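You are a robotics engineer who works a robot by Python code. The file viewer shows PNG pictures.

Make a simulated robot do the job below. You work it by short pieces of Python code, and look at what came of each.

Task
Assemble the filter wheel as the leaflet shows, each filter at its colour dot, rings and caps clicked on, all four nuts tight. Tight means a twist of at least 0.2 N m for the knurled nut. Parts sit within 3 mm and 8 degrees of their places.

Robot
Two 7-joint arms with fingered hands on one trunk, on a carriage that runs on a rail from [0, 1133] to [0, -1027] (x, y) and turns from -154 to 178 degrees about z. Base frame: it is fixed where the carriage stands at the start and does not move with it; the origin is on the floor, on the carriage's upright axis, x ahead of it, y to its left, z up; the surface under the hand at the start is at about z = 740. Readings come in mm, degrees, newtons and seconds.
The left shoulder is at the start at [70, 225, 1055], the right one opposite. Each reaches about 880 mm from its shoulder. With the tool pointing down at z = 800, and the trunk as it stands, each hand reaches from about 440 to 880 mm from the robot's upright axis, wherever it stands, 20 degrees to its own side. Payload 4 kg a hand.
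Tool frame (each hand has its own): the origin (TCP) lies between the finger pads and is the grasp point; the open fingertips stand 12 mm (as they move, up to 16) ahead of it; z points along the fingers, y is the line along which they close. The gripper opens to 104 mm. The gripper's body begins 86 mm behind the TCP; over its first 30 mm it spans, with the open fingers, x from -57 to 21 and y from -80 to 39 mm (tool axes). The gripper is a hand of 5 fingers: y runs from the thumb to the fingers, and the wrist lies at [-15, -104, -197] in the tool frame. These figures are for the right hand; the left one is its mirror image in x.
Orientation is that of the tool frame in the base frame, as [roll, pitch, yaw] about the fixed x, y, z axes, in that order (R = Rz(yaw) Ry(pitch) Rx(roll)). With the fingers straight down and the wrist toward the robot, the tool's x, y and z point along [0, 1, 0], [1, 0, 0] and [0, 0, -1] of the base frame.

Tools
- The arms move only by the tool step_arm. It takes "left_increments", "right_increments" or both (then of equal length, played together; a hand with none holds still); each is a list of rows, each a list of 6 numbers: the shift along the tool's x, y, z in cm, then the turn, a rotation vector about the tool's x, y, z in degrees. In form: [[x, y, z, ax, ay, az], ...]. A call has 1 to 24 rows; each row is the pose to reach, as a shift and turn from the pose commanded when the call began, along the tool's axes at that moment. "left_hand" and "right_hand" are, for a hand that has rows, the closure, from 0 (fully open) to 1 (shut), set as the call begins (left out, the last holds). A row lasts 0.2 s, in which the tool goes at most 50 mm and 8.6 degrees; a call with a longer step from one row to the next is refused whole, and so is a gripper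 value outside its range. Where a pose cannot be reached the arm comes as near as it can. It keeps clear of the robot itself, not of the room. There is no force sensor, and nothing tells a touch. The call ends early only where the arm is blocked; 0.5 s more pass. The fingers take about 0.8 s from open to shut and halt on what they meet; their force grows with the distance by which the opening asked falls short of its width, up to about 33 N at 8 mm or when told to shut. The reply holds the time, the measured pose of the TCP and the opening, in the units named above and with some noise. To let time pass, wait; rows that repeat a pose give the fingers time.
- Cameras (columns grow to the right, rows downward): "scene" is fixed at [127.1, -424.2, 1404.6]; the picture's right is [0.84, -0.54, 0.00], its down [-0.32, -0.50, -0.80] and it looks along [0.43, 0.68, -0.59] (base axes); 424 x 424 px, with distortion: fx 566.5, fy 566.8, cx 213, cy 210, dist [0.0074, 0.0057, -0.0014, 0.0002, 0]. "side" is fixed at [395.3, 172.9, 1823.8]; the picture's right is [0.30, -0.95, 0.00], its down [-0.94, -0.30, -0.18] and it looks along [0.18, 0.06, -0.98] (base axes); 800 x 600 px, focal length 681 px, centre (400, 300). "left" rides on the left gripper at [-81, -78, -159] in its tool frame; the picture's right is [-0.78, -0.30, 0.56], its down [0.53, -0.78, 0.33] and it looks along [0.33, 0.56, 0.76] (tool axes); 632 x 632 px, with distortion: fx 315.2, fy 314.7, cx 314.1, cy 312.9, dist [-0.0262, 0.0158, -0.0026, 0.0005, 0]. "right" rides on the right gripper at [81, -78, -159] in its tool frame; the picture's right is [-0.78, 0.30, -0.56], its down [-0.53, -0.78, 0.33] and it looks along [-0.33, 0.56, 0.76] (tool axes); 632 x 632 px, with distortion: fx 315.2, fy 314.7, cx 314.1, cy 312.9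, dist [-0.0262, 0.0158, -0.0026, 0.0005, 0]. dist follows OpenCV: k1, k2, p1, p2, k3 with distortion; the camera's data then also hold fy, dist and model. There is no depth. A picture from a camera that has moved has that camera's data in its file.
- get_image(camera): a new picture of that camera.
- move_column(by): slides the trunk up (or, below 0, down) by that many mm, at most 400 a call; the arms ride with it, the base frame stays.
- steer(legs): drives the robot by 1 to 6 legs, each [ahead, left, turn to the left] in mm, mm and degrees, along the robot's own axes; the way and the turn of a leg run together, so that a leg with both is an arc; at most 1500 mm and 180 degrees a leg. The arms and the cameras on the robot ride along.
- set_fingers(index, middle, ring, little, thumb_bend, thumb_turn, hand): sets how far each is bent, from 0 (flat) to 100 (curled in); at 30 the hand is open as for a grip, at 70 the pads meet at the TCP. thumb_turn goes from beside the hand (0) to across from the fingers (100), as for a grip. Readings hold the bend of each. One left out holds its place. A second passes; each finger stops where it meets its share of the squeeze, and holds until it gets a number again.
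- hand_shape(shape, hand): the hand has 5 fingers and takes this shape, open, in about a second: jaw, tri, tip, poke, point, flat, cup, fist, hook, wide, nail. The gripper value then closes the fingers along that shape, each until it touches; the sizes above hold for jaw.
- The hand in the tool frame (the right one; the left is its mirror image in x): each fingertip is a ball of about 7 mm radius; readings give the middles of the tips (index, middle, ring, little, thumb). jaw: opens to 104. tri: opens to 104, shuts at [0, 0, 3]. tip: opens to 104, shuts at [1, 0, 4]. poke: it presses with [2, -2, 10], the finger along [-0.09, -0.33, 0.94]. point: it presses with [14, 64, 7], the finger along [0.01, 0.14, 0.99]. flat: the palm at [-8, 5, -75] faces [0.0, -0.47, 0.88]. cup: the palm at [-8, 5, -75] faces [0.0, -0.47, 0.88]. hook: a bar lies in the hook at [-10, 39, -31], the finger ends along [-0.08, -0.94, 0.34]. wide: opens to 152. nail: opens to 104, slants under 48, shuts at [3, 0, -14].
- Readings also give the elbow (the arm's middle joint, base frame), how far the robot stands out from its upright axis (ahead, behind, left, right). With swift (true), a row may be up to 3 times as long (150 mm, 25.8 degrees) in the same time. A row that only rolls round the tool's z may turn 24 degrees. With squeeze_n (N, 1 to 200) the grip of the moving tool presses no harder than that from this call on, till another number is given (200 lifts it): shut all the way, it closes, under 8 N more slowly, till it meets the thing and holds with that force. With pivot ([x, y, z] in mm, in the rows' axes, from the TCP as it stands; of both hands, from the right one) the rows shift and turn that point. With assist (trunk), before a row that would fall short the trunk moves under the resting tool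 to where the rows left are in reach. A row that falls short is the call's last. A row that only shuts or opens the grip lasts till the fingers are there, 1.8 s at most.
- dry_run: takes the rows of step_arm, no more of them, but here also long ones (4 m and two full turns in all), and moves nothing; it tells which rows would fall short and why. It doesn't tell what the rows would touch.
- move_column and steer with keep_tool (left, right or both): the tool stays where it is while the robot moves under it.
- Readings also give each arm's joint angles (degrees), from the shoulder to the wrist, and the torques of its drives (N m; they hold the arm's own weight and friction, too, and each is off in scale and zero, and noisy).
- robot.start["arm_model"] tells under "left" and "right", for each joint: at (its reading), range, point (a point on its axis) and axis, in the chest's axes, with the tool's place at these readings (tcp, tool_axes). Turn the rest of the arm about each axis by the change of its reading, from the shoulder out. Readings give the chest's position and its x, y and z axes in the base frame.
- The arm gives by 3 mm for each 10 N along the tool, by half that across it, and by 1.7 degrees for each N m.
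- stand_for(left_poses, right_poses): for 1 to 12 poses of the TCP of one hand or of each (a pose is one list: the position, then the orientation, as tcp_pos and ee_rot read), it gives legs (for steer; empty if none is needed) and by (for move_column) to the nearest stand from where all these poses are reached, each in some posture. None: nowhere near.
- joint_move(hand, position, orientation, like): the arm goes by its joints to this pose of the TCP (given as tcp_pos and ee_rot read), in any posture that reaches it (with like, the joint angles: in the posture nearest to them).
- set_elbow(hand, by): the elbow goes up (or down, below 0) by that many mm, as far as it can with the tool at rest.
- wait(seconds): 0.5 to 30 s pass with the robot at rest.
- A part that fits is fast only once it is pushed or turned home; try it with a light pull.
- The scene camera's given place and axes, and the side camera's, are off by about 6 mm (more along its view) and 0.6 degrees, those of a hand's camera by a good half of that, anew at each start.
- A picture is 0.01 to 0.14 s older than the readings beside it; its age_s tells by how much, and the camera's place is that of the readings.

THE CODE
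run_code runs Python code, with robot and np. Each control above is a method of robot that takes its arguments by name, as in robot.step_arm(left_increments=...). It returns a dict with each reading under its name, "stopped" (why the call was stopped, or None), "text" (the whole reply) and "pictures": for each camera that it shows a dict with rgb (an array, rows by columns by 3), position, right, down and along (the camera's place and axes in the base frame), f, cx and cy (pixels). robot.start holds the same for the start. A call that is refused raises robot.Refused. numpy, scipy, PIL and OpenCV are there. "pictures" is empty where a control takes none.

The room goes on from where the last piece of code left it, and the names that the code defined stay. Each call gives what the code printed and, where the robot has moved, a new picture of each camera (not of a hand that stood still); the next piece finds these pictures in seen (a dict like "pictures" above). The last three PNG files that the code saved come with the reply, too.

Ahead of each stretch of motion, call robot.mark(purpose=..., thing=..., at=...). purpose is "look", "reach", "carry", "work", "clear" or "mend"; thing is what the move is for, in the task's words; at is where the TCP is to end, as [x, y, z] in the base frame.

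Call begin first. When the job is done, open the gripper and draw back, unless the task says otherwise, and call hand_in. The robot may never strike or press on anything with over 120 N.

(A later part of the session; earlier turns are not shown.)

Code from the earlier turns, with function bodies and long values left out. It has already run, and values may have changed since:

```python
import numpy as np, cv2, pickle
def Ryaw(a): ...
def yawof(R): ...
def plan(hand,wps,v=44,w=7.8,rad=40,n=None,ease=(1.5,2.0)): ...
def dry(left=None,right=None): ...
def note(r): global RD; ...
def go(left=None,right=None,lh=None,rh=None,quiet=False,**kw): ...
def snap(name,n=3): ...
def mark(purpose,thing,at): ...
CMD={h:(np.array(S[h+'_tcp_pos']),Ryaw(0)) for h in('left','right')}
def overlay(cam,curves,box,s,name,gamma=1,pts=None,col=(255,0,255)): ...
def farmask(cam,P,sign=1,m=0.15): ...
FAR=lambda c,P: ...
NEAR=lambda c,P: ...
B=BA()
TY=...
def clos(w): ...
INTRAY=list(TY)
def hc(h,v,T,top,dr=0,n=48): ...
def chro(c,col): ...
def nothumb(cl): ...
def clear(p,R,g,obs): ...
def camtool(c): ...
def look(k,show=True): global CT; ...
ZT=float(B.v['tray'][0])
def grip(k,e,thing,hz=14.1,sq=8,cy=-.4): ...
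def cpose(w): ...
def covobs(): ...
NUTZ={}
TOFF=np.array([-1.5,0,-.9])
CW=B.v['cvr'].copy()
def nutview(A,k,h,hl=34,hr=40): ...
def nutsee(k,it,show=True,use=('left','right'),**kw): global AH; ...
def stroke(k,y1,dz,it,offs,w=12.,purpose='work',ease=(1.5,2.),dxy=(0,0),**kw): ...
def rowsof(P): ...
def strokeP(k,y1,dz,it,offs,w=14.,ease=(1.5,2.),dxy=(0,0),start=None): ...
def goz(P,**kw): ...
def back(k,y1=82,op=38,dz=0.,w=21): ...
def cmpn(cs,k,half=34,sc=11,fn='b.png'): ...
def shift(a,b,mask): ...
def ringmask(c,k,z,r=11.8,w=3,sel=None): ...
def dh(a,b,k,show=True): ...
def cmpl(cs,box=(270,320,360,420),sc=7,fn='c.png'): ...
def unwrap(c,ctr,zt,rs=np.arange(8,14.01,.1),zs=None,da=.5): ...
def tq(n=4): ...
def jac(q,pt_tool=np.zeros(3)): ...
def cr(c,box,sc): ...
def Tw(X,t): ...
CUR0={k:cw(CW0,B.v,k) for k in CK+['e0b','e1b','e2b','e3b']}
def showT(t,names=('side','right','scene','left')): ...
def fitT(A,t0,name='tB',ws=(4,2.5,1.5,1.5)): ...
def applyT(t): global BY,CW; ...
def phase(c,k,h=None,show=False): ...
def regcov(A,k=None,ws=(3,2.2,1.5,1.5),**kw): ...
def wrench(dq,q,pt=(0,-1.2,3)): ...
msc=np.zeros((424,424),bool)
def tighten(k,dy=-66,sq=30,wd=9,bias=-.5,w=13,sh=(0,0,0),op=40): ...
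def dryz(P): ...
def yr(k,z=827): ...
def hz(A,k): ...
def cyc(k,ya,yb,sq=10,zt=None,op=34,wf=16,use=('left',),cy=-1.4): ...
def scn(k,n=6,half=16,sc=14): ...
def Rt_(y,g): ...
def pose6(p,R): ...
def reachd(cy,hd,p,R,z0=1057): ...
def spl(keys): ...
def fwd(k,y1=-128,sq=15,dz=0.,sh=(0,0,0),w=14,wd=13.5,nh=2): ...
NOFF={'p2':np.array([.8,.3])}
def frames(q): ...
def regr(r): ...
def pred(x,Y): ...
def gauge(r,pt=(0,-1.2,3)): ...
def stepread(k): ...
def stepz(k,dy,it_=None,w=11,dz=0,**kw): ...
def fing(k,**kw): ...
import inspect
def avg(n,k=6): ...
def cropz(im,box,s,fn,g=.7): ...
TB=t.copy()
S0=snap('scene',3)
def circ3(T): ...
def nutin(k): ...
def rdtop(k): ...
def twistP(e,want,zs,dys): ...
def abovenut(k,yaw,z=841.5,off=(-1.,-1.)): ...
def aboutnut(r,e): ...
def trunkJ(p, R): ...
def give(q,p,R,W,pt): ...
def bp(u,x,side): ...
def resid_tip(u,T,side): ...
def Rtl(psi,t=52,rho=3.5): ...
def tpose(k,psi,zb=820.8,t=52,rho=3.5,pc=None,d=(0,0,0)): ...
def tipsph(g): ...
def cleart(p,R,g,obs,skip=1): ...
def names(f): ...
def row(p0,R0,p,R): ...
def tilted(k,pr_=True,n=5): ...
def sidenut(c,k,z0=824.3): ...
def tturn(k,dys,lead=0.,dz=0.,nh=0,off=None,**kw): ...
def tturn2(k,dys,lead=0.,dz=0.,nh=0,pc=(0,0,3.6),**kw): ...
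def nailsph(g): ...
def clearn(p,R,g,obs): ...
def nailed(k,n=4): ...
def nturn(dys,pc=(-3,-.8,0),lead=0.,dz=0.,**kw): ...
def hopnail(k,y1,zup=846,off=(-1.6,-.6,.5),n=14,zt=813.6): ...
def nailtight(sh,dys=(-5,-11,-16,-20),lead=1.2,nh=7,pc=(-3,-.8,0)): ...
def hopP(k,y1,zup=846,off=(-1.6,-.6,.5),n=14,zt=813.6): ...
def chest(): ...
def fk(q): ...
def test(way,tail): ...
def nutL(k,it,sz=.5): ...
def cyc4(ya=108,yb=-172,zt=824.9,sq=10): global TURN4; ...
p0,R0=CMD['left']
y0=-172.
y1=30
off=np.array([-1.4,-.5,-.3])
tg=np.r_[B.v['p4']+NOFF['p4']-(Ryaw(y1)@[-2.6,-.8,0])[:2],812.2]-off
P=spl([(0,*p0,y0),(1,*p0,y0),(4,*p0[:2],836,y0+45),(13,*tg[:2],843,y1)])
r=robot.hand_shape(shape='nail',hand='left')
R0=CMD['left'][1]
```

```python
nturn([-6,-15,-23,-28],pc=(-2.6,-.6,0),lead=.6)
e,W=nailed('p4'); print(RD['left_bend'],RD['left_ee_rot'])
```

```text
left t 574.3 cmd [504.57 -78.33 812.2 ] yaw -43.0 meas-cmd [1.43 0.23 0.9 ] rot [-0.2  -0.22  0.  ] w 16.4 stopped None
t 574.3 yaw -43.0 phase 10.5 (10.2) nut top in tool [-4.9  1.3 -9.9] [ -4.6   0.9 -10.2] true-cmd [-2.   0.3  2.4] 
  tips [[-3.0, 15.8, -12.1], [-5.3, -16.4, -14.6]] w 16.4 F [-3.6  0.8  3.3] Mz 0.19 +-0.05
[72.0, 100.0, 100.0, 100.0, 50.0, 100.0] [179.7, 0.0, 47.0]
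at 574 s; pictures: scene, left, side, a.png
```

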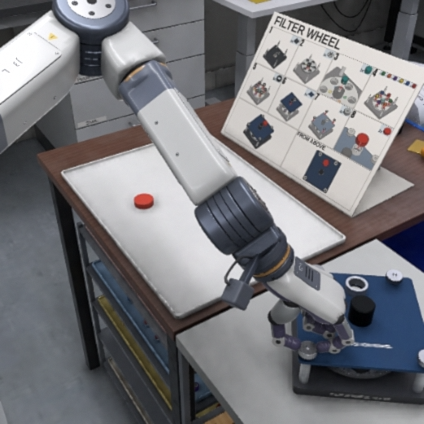

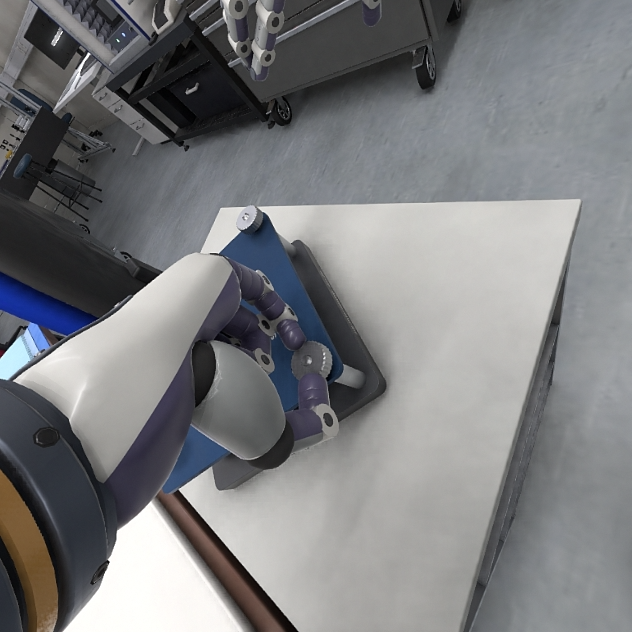

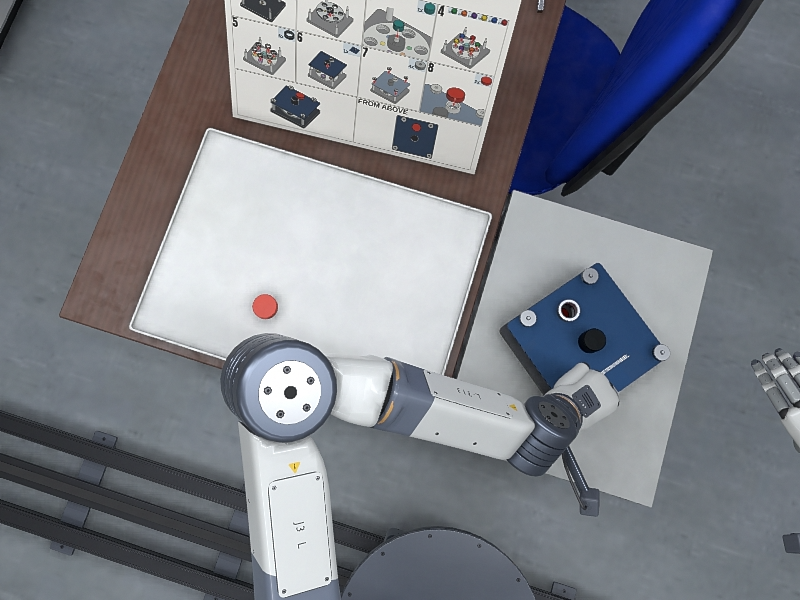

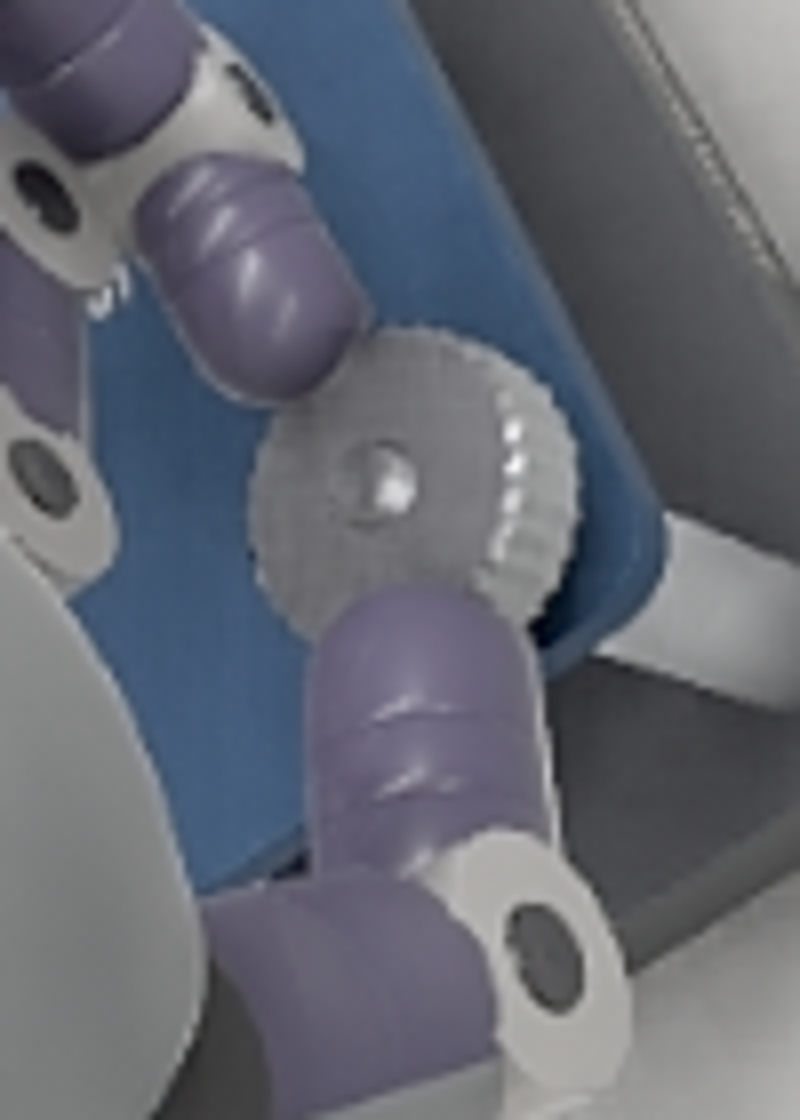

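```python
nturn([-5,-11,-16],pc=(-3.2,-.6,0),lead=.3,dz=-.6)
e,W=nailed('p4'); print(RD['left_bend'],RD['left_ee_rot'])
```

```text
left t 575.4 cmd [505.26 -78.97 811.6 ] yaw -59.0 meas-cmd [ 1.54 -0.53  1.8 ] rot [-0.22 -0.02  0.2 ] w 16.3 stopped None
t 575.4 yaw -58.9 phase 8.3 (8.8) nut top in tool [-3.9  2.9 -6.6] [-3.5  3.1 -6.9] true-cmd [-3.2  1.   6.3] 
  tips [[-3.0, 15.8, -12.1], [-5.7, -16.6, -15.0]] w 16.3 F [-3.   2.   4.5] Mz 0.33 +-0.05
[72.0, 100.0, 100.0, 100.0, 50.0, 100.0] [179.8, 0.1, 31.2]
at 575 s; pictures: scene, left, side, a.png
```

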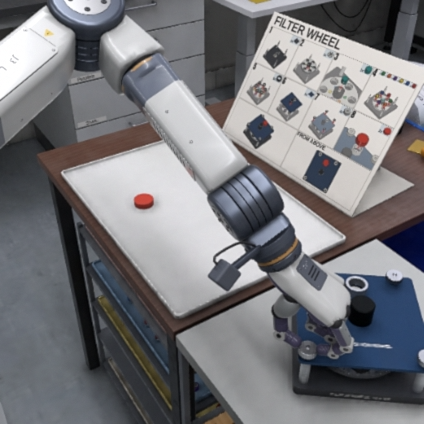

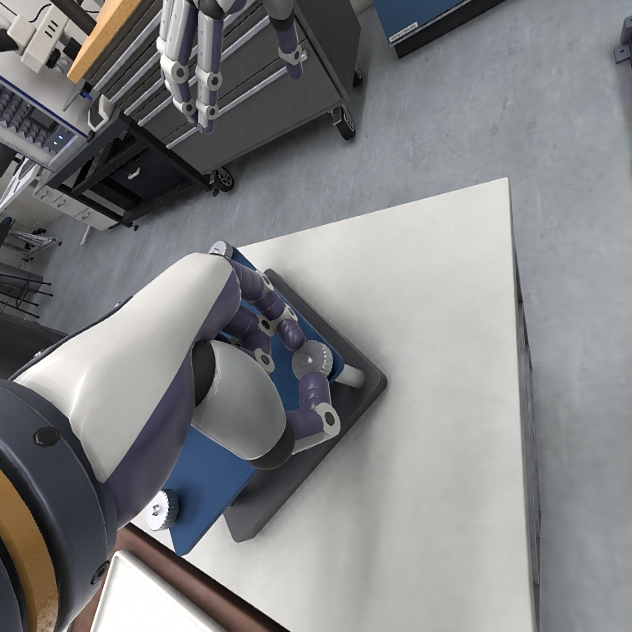

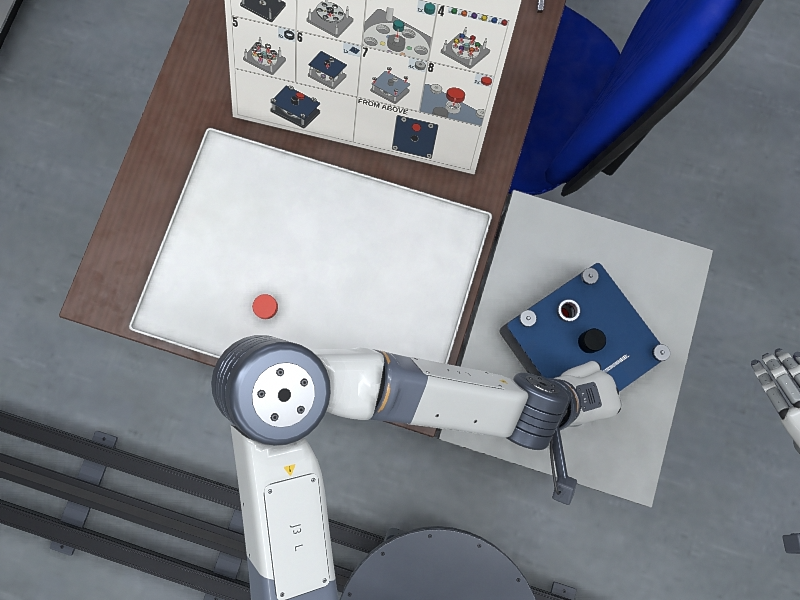

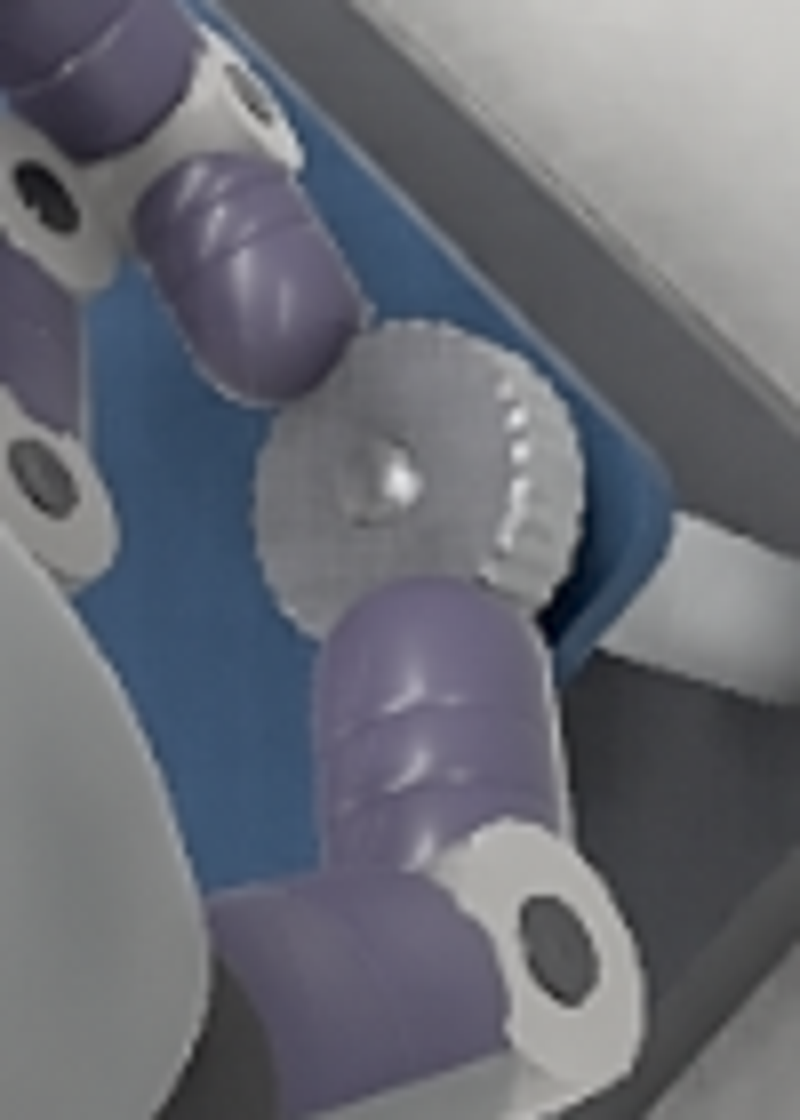

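```python
nturn([-5,-10],pc=(-3.4,-.6,0),lead=.3,dz=-.2)
e,W=nailed('p4'); print(RD['left_bend'],RD['left_ee_rot'],gauge(RD,pt=(-4.5,-.8,-6.5))[0].round(2))
```

```text
left t 576.1 cmd [505.71 -79.44 811.4 ] yaw -69.0 meas-cmd [ 1.49 -0.16  1.3 ] rot [-0.62 -0.35  0.5 ] w 16.3 stopped None
t 576.1 yaw -68.5 phase 4.3 (6.7) nut top in tool [-3.2  3.1 -6.2] [-3.7  3.1 -6.5] true-cmd [-3.6  1.   6.9] 
  tips [[-2.3, 15.9, -12.5], [-5.7, -16.6, -15.0]] w 16.3 F [-2.8  1.8  6.2] Mz 0.34 +-0.05
[72.0, 100.0, 100.0, 100.0, 50.0, 100.0] [179.3, -0.1, 21.5] [-2.86  1.7   6.27 -0.01 -0.01  0.35]
at 576 s; pictures: scene, left, side, a.png
```

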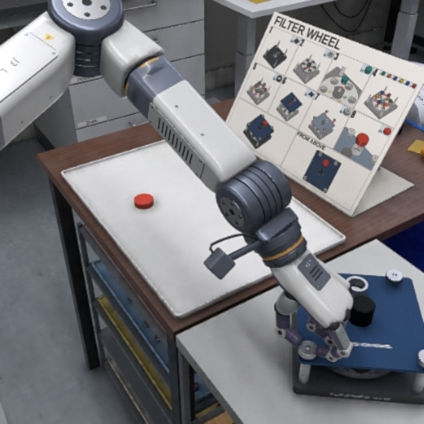

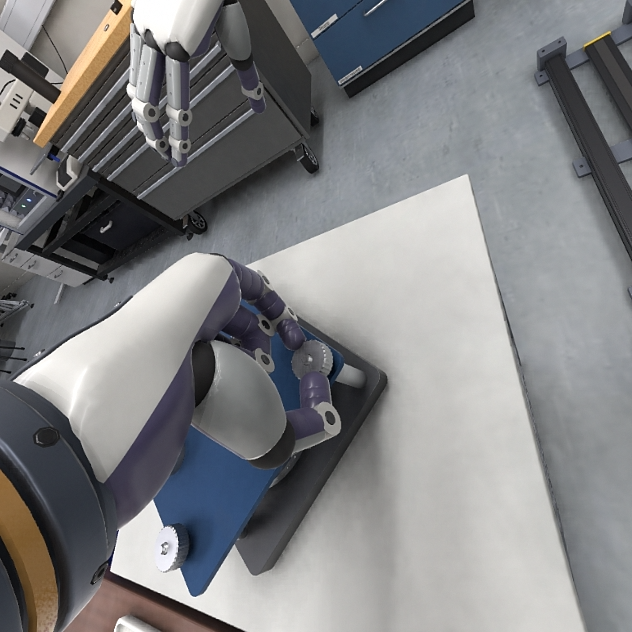

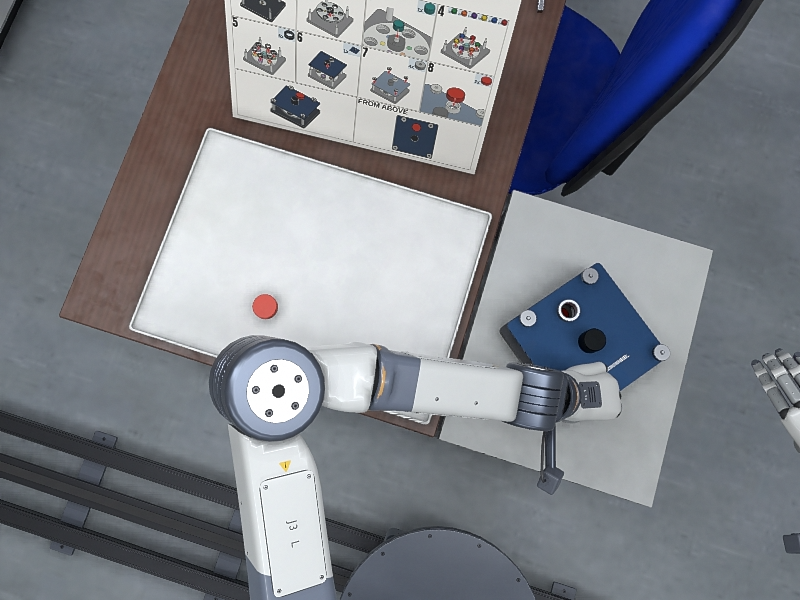

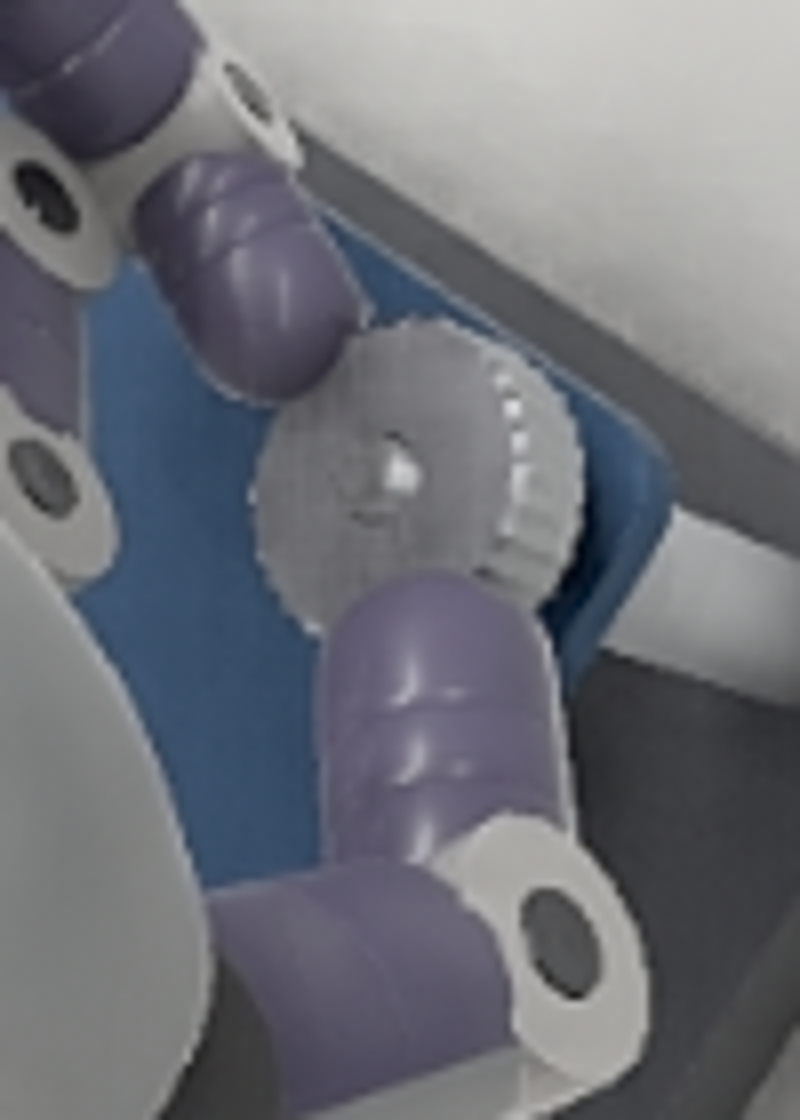

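```python
NUTZ['p4']=824.5
print(TY['redcap'],B.v[TY['redcap']],B.v['redcap'],INTRAY)
im=avg('side',4); cropz(im,(330,20,510,170),6,'a.png',1.)
```

```text
redT [19.48 12.26] [515.06 421.83] ['redcap']
at 576 s; pictures: a.png
```

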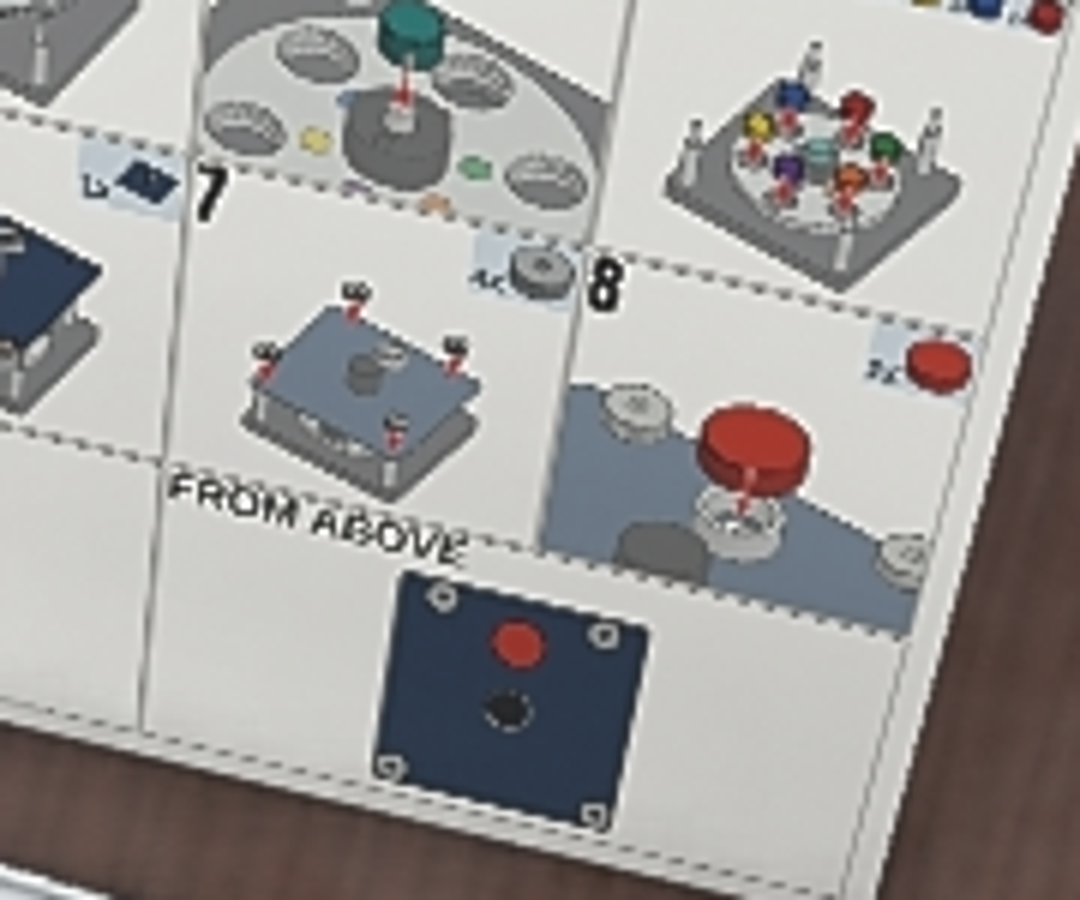

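```python
o,Rw=cpose(CW); PORT=o+Rw@[52.3,.3,0]; print('port',PORT,CW,RD['left_joint angles'])
p0,R0=CMD['left']; y0=yawof(R0); yc=-38.5
tgt=np.r_[B.v['redcap'],ZT+13.0]-TOFF+Ryaw(yc)@[0,.5,0]
P=spl([(0,*p0,y0),(1,*p0,y0),(3,*p0[:2],834,y0+1),(6,503,-20,850,y0+8),(11,510,215,846,(y0+yc)/2+5),(15,*(tgt[:2]-[0,18]),822,yc),(17,*tgt[:2],805,yc)])
print([clearn(a,b,25,covobs())[0] for a,b in P[:10]],max(np.linalg.norm(a[0]-b[0]) for a,b in zip(P,P[1:])))
print(test(P,[(tgt,Ryaw(yc)),(tgt+[0,0,80],Ryaw(yc)),(np.r_[PORT[:2],860],Ryaw(yc)),(np.r_[PORT[:2],815],Ryaw(yc))]))
mark('reach','red cap',tgt); goz(P,lh=clos(36),swift=True)
r=robot.hand_shape(shape='tri',hand='left'); note(r); R0=CMD['left'][1]
go([(np.r_[tgt[:2],z],R0) for z in (802,795,783,770,762,tgt[2])],lh=clos(52))
e=look('redcap'); print('base shift',shift(S0,snap('scene',2),msc)[0],RD['left_joint angles'])
```

```text
port [639.62 -28.93 805.96] [607.33 -70.08 806.    51.55  -0.01   0.07] [109.4, 35.3, -124.6, 111.1, 85.5, -26.6, 17.6]
[4.8, 8.9, 19.4, 24.0, 30.1, 37.7, 57.4, 70.2, 80.3, 113.1] 57.818076464379885
every row is in reach
left t 580.7 cmd [516.95 421.51 805.  ] yaw -38.5 meas-cmd [-0.55 -1.21 -0.1 ] rot [-0.02  0.14 -0.1 ] w 36.7 stopped None
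left t 583.2 cmd [516.95 421.51 758.43] yaw -38.5 meas-cmd [-1.35 -0.21 -1.53] rot [ 0.12  0.16 -0.1 ] w 51.2 stopped None
true-cmd [-2.35 -0.6  -0.9 ] part in tool [ 1.01 -0.19 13.  ] [[-8.5, 33.2, 4.4], [8.8, 33.5, 4.2]] [-0.6, -33.9, 1.9]
base shift [-0.12  0.19] [111.3, 95.4, -128.0, 89.7, 117.2, -45.7, -51.0]
at 583 s; pictures: scene, left, side, a.png
```

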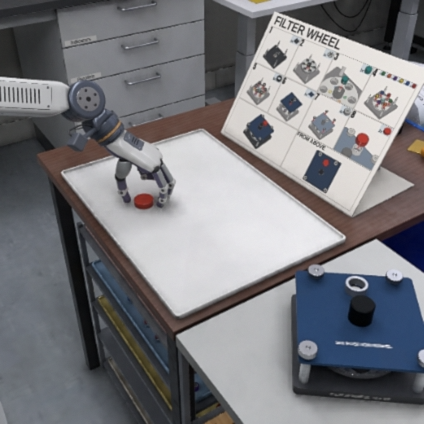

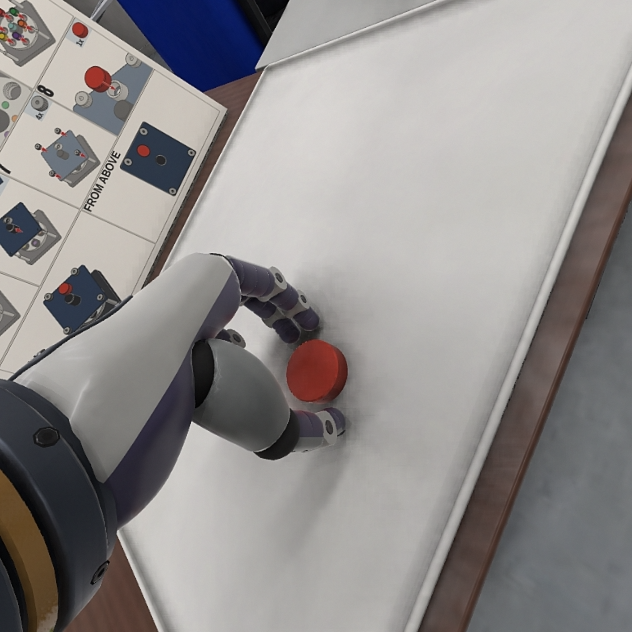

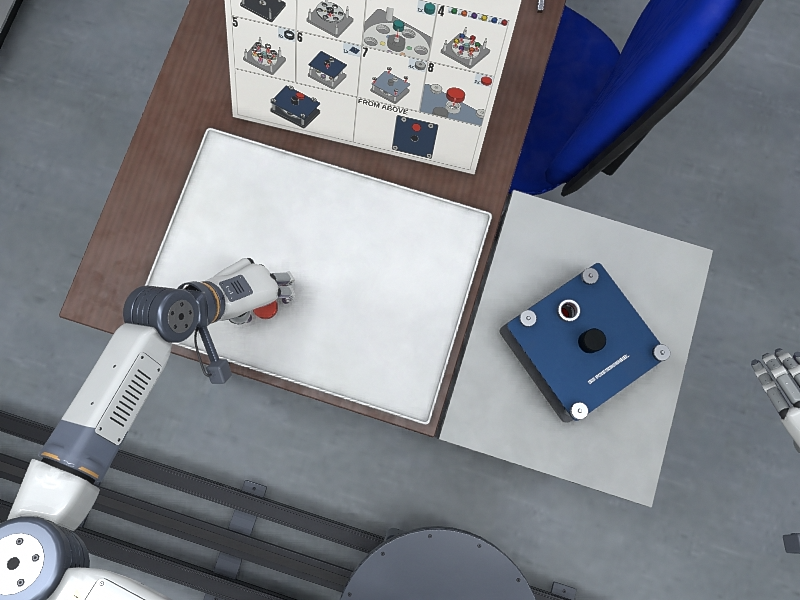

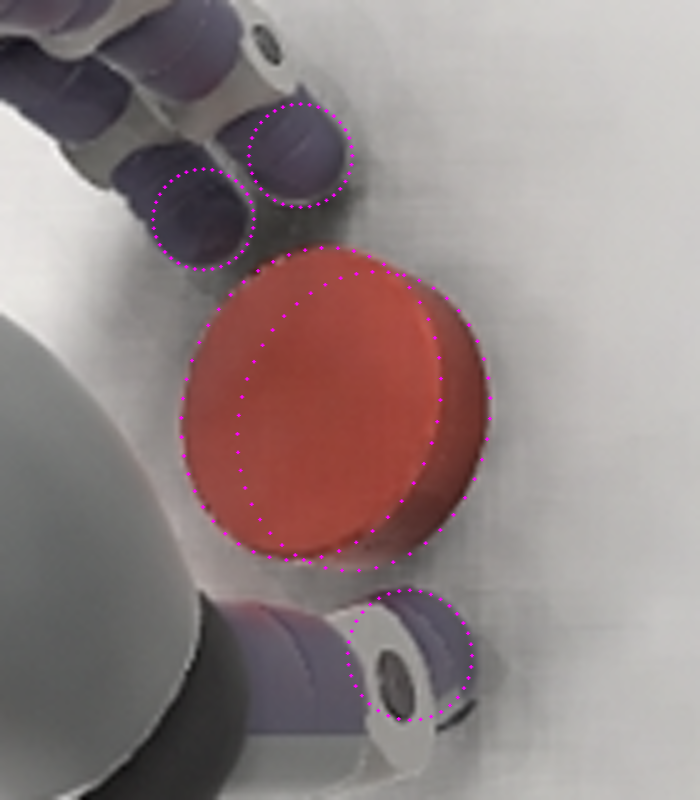

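```python
grip('redcap',e,'red cap',hz=12.6,sq=8,cy=-.4)
r=robot.wait(seconds=.8); note(r); print(r['left_fingertips'][:2],r['left_fingertips'][4],r['left_gripper_width'],gauge(r)[0].round(1))
INTRAY.append('redcap'); old=B.v['redcap'].copy(); INTRAY.remove('redcap')
c=snap('left',4); p,R=camtool(c); A={'left':c}
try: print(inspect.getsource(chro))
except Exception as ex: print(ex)
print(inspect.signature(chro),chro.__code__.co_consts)
```

```text
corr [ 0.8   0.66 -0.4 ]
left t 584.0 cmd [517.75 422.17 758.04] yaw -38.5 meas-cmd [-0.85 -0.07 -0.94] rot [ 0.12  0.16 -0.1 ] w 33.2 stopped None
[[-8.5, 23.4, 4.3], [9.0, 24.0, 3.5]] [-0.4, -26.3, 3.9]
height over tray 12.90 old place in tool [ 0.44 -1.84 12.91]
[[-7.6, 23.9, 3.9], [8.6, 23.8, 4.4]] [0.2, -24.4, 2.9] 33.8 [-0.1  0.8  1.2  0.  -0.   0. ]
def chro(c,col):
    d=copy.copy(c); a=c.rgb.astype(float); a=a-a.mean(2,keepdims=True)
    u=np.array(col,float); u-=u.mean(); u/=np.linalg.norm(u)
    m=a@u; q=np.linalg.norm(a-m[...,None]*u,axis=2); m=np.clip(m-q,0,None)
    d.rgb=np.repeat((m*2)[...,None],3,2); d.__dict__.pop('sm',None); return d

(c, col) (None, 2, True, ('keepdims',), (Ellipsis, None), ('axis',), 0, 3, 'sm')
at 585 s; pictures: scene, left, side, a.png
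```

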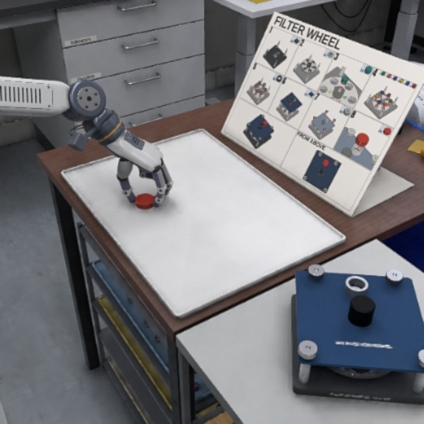

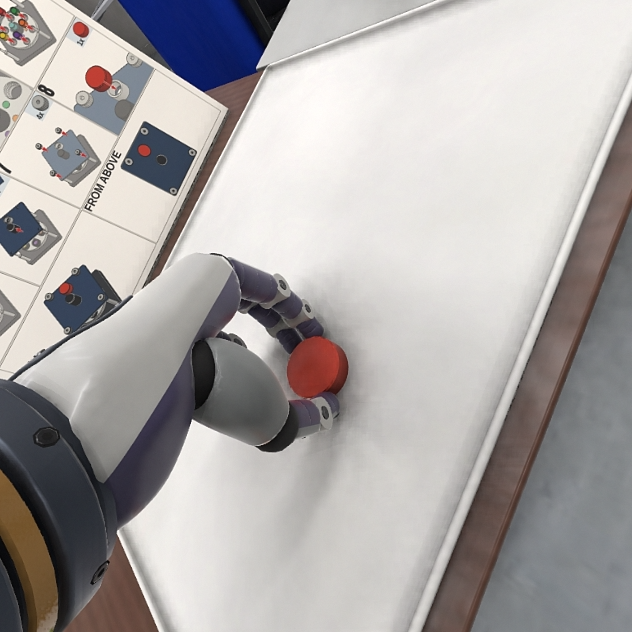

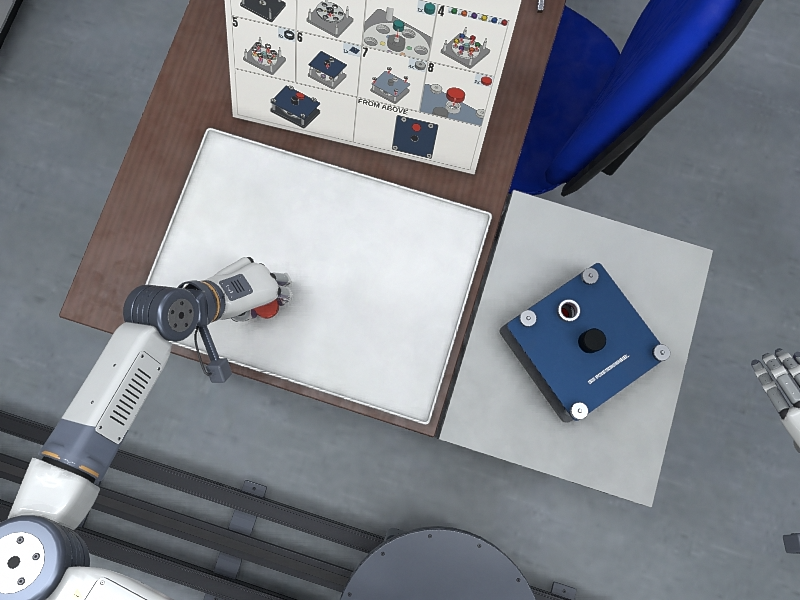

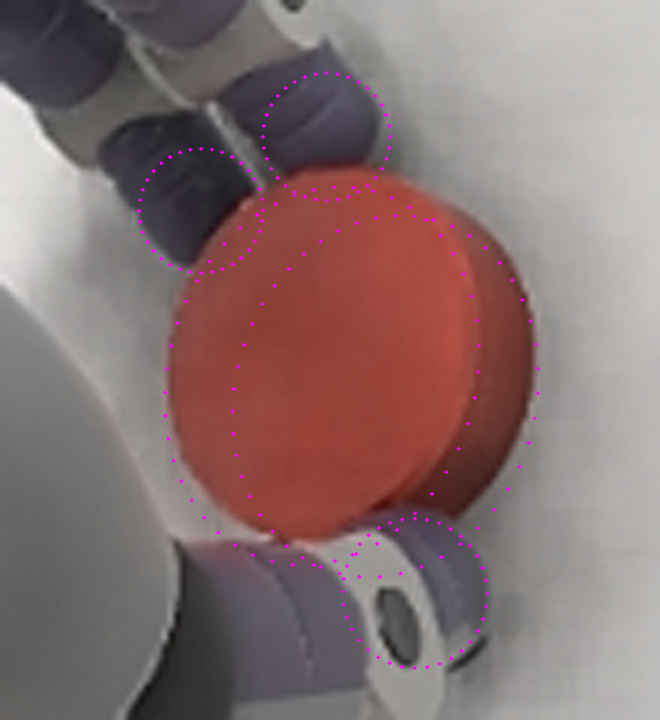

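```python
RED=(190,60,45)
def capfit(c,guess,sz=1.0,lev=4,top=None):
    hn='r%d_'%c.id; B.par(hn,guess,[3,3,sz,lev,lev]); ch=chro(c,RED); m=nothumb(c)
    for q in [q for q in B.F if q[0]==c.id and q[1].startswith(hn)]: B.F.pop(q)
    for i in range(4):
        w=4 if i<2 else 2
        B.edge(hn+'t',ch,[hn,'redT'],lambda v:hc(v[hn],v,'redT',1,-.15),mask=lambda c,P:FAR(c,P)&m(c,P),w=w,thr=3,pol=-1)
        B.edge(hn+'b',ch,[hn,'redT'],lambda v:hc(v[hn],v,'redT',0),mask=lambda c,P:NEAR(c,P)&m(c,P),w=w,thr=3,pol=-1)
        B.edge(hn+'n',c,[hn,'redT'],lambda v:hc(v[hn],v,'redT',1,-.15),mask=lambda c,P:farmask(c,P,-1,.3)&m(c,P),w=2,thr=3,sg=.7)
        B.solve(3,free=[hn],keys=lambda k:k[0]==c.id and k[1].startswith(hn))
    return B.v[hn].copy(),B.sd[hn]
hcap,sd=capfit(c,np.r_[p+R@[0,0,12.8],0,0],sz=.3); itc=R.T@(hcap[:3]-p); print(hcap,sd,'in tool',itc); HC0=hcap.copy(); CAP0=c
assert np.abs(hcap[3:]).max()<4
p0,R0=CMD['left']; off=np.array([-1.7,-.6,-.4]); tg=np.r_[PORT[:2],829.5]-R0@itc-off
w=[(np.r_[p0[:2],815],R0),(np.r_[p0[0]+(tg[0]-p0[0])*.7,105,866],R0),(np.r_[tg[:2],868],R0),(tg,R0)]
pl_=plan('left',w,v=42,rad=[32,50,20],ease=(2,3)); t=dry(pl_); assert 'short' not in t,t
print(len(pl_),min(clear(a,b,25,covobs()) for a,b in pl_))
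mark('carry','red cap',tg); go(pl_)
def capL(it,sz=.7):
    c=snap('left',4); regcov({'left':c},pr=False); p,R=camtool(c); hh,sd=capfit(c,np.r_[p+R@np.array(it),0,0],sz=sz)
    print('true-cmd',(p-CMD['left'][0]).round(1),'cap off',(hh[:2]-PORT[:2]).round(2),'bottom %.2f'%hh[2],'tilt',hh[3:].round(1),sd.round(2),'in tool',(R.T@(hh[:3]-p)).round(2),'\n W',gauge(RD)[0].round(2),RD['left_fingertips'][:2],RD['left_fingertips'][4])
    overlay(c,[Tw(x,TB) for x in CUR0.values()]+[hc(hh,B.v,'redT',t_) for t_ in(0,1)],(250,290,410,450),6,'a.png',.8); return hh,p,R,c
hh,p,R,c=capL(itc); overlay(c,[Tw(x,TB) for x in CUR0.values()],(200,100,632,532),2,'b.png',.8); cropz(avg('right',3),(170,40,290,160),8,'c.png')
```

```text
[517.49 419.58 743.94   1.94   0.23] [0.24 0.15 0.26 0.99 0.58] in tool [ 0.28  1.64 13.3 ]
16 (np.float64(10.2), 'port')
left t 588.5 cmd [639.86 -27.53 843.2 ] yaw -38.5 meas-cmd [-1.86 -0.17 -0.3 ] rot [0.14 0.02 0.1 ] w 33.7 stopped None
true-cmd [-2.1 -1.  -1.2] cap off [0.94 0.15] bottom 827.05 tilt [ 2.7 -0.9] [0.34 0.16 0.43 0.99 0.64] in tool [ 1.53  2.38 14.96] 
 W [ 0.3   1.39  1.44  0.   -0.   -0.01] [[-7.6, 23.9, 3.9], [8.9, 23.2, 2.7]] [0.2, -24.4, 2.9]
at 589 s; pictures: scene, left, side, a.png, b.png, c.png
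```

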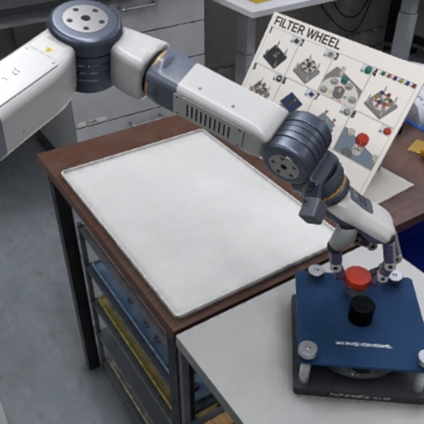

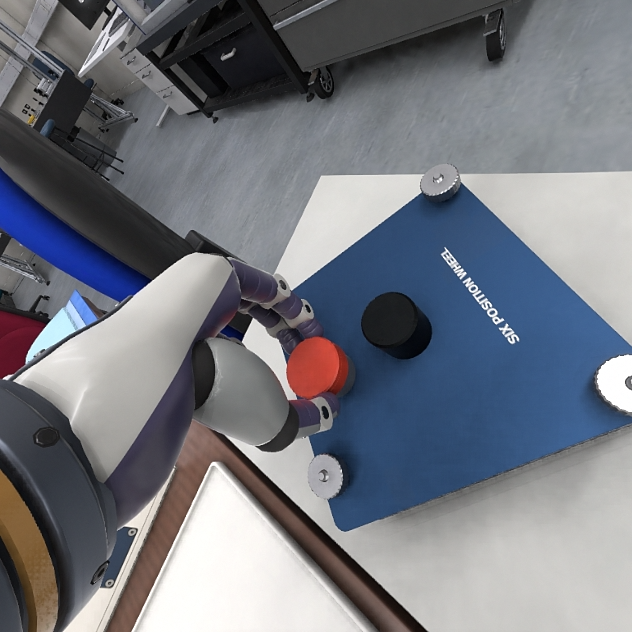

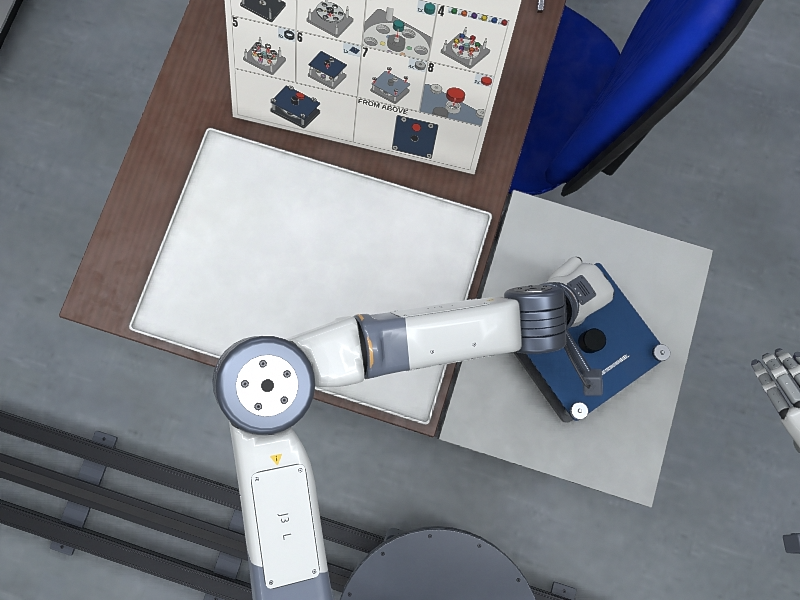

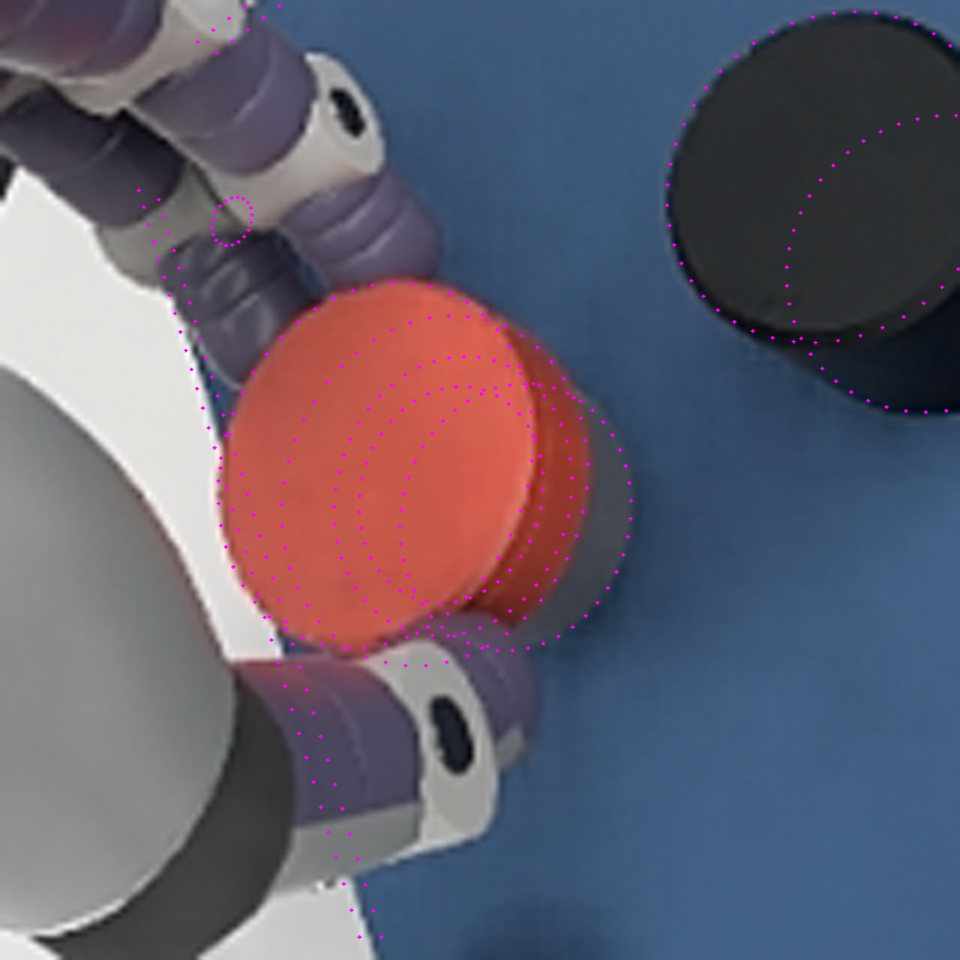

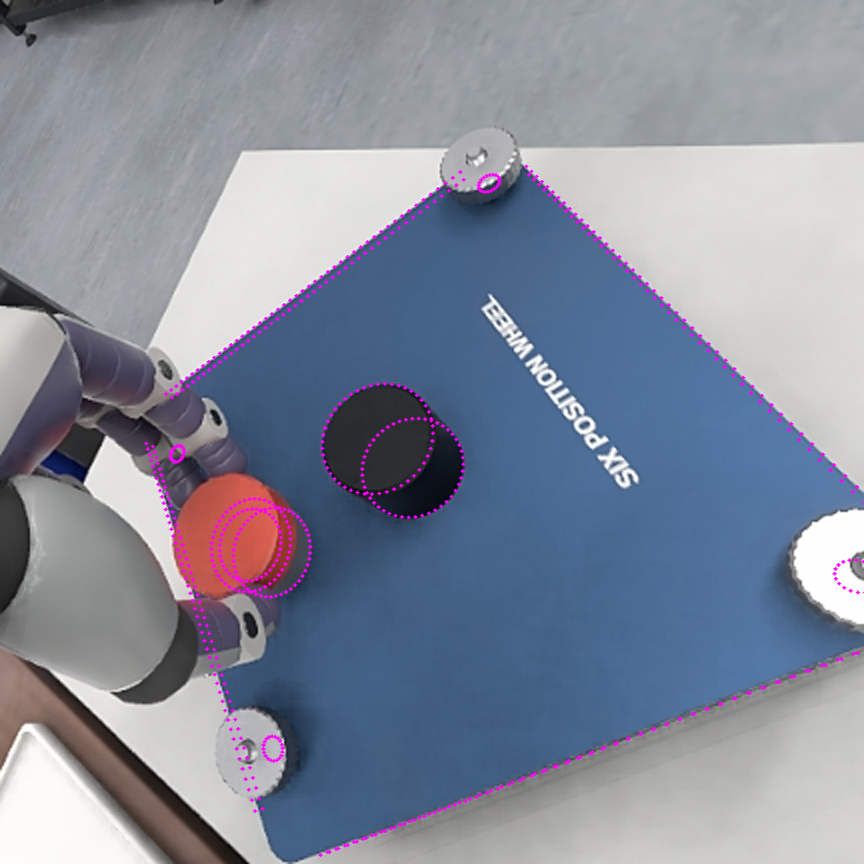

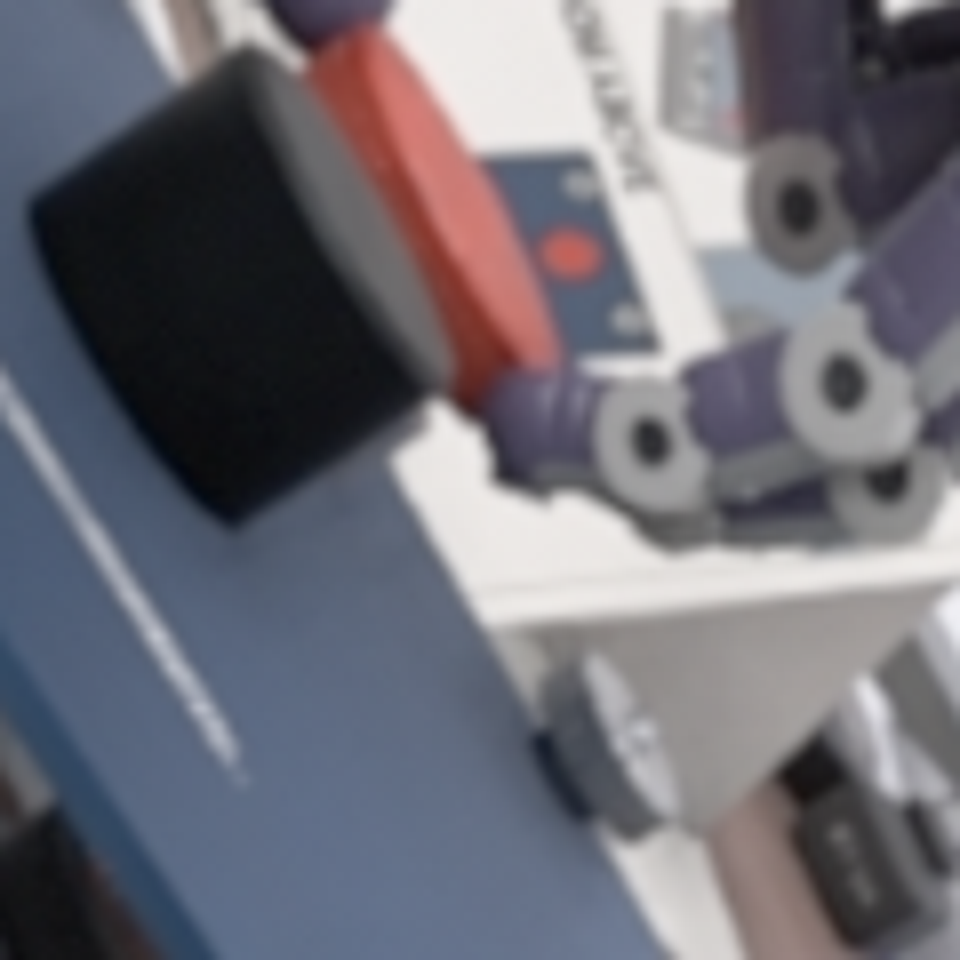

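```python
itc=np.array([.25,1.4,12.8]); cb=p+R@itc; print(cb-PORT)
p0,R0=CMD['left']; P=[(p0+np.r_[PORT[:2],z]-cb,R0) for z in (828,826,824,822,819.5,817.5)]
mark('carry','red cap',P[-1][0]); go(P)
hh,p,R,c=capL(itc,sz=.5); cropz(avg('right',3),(170,40,290,160),8,'c.png')
```

```text
[-0.62 -0.24 23.25]
left t 590.1 cmd [640.48 -27.29 831.49] yaw -38.5 meas-cmd [-1.28 -1.41 -1.19] rot [0.14 0.02 0.1 ] w 32.8 stopped None
true-cmd [-1.  -0.8 -0.5] cap off [1.74 0.09] bottom 816.68 tilt [0.7 1. ] [0.32 0.18 0.4  0.97 0.64] in tool [ 0.57  2.   14.33] 
 W [-0.51  1.45  1.98  0.01  0.01 -0.01] [[-9.0, 24.0, 3.8], [8.6, 22.2, 3.5]] [0.2, -24.4, 2.9]
at 590 s; pictures: scene, left, side, a.png, c.png
```

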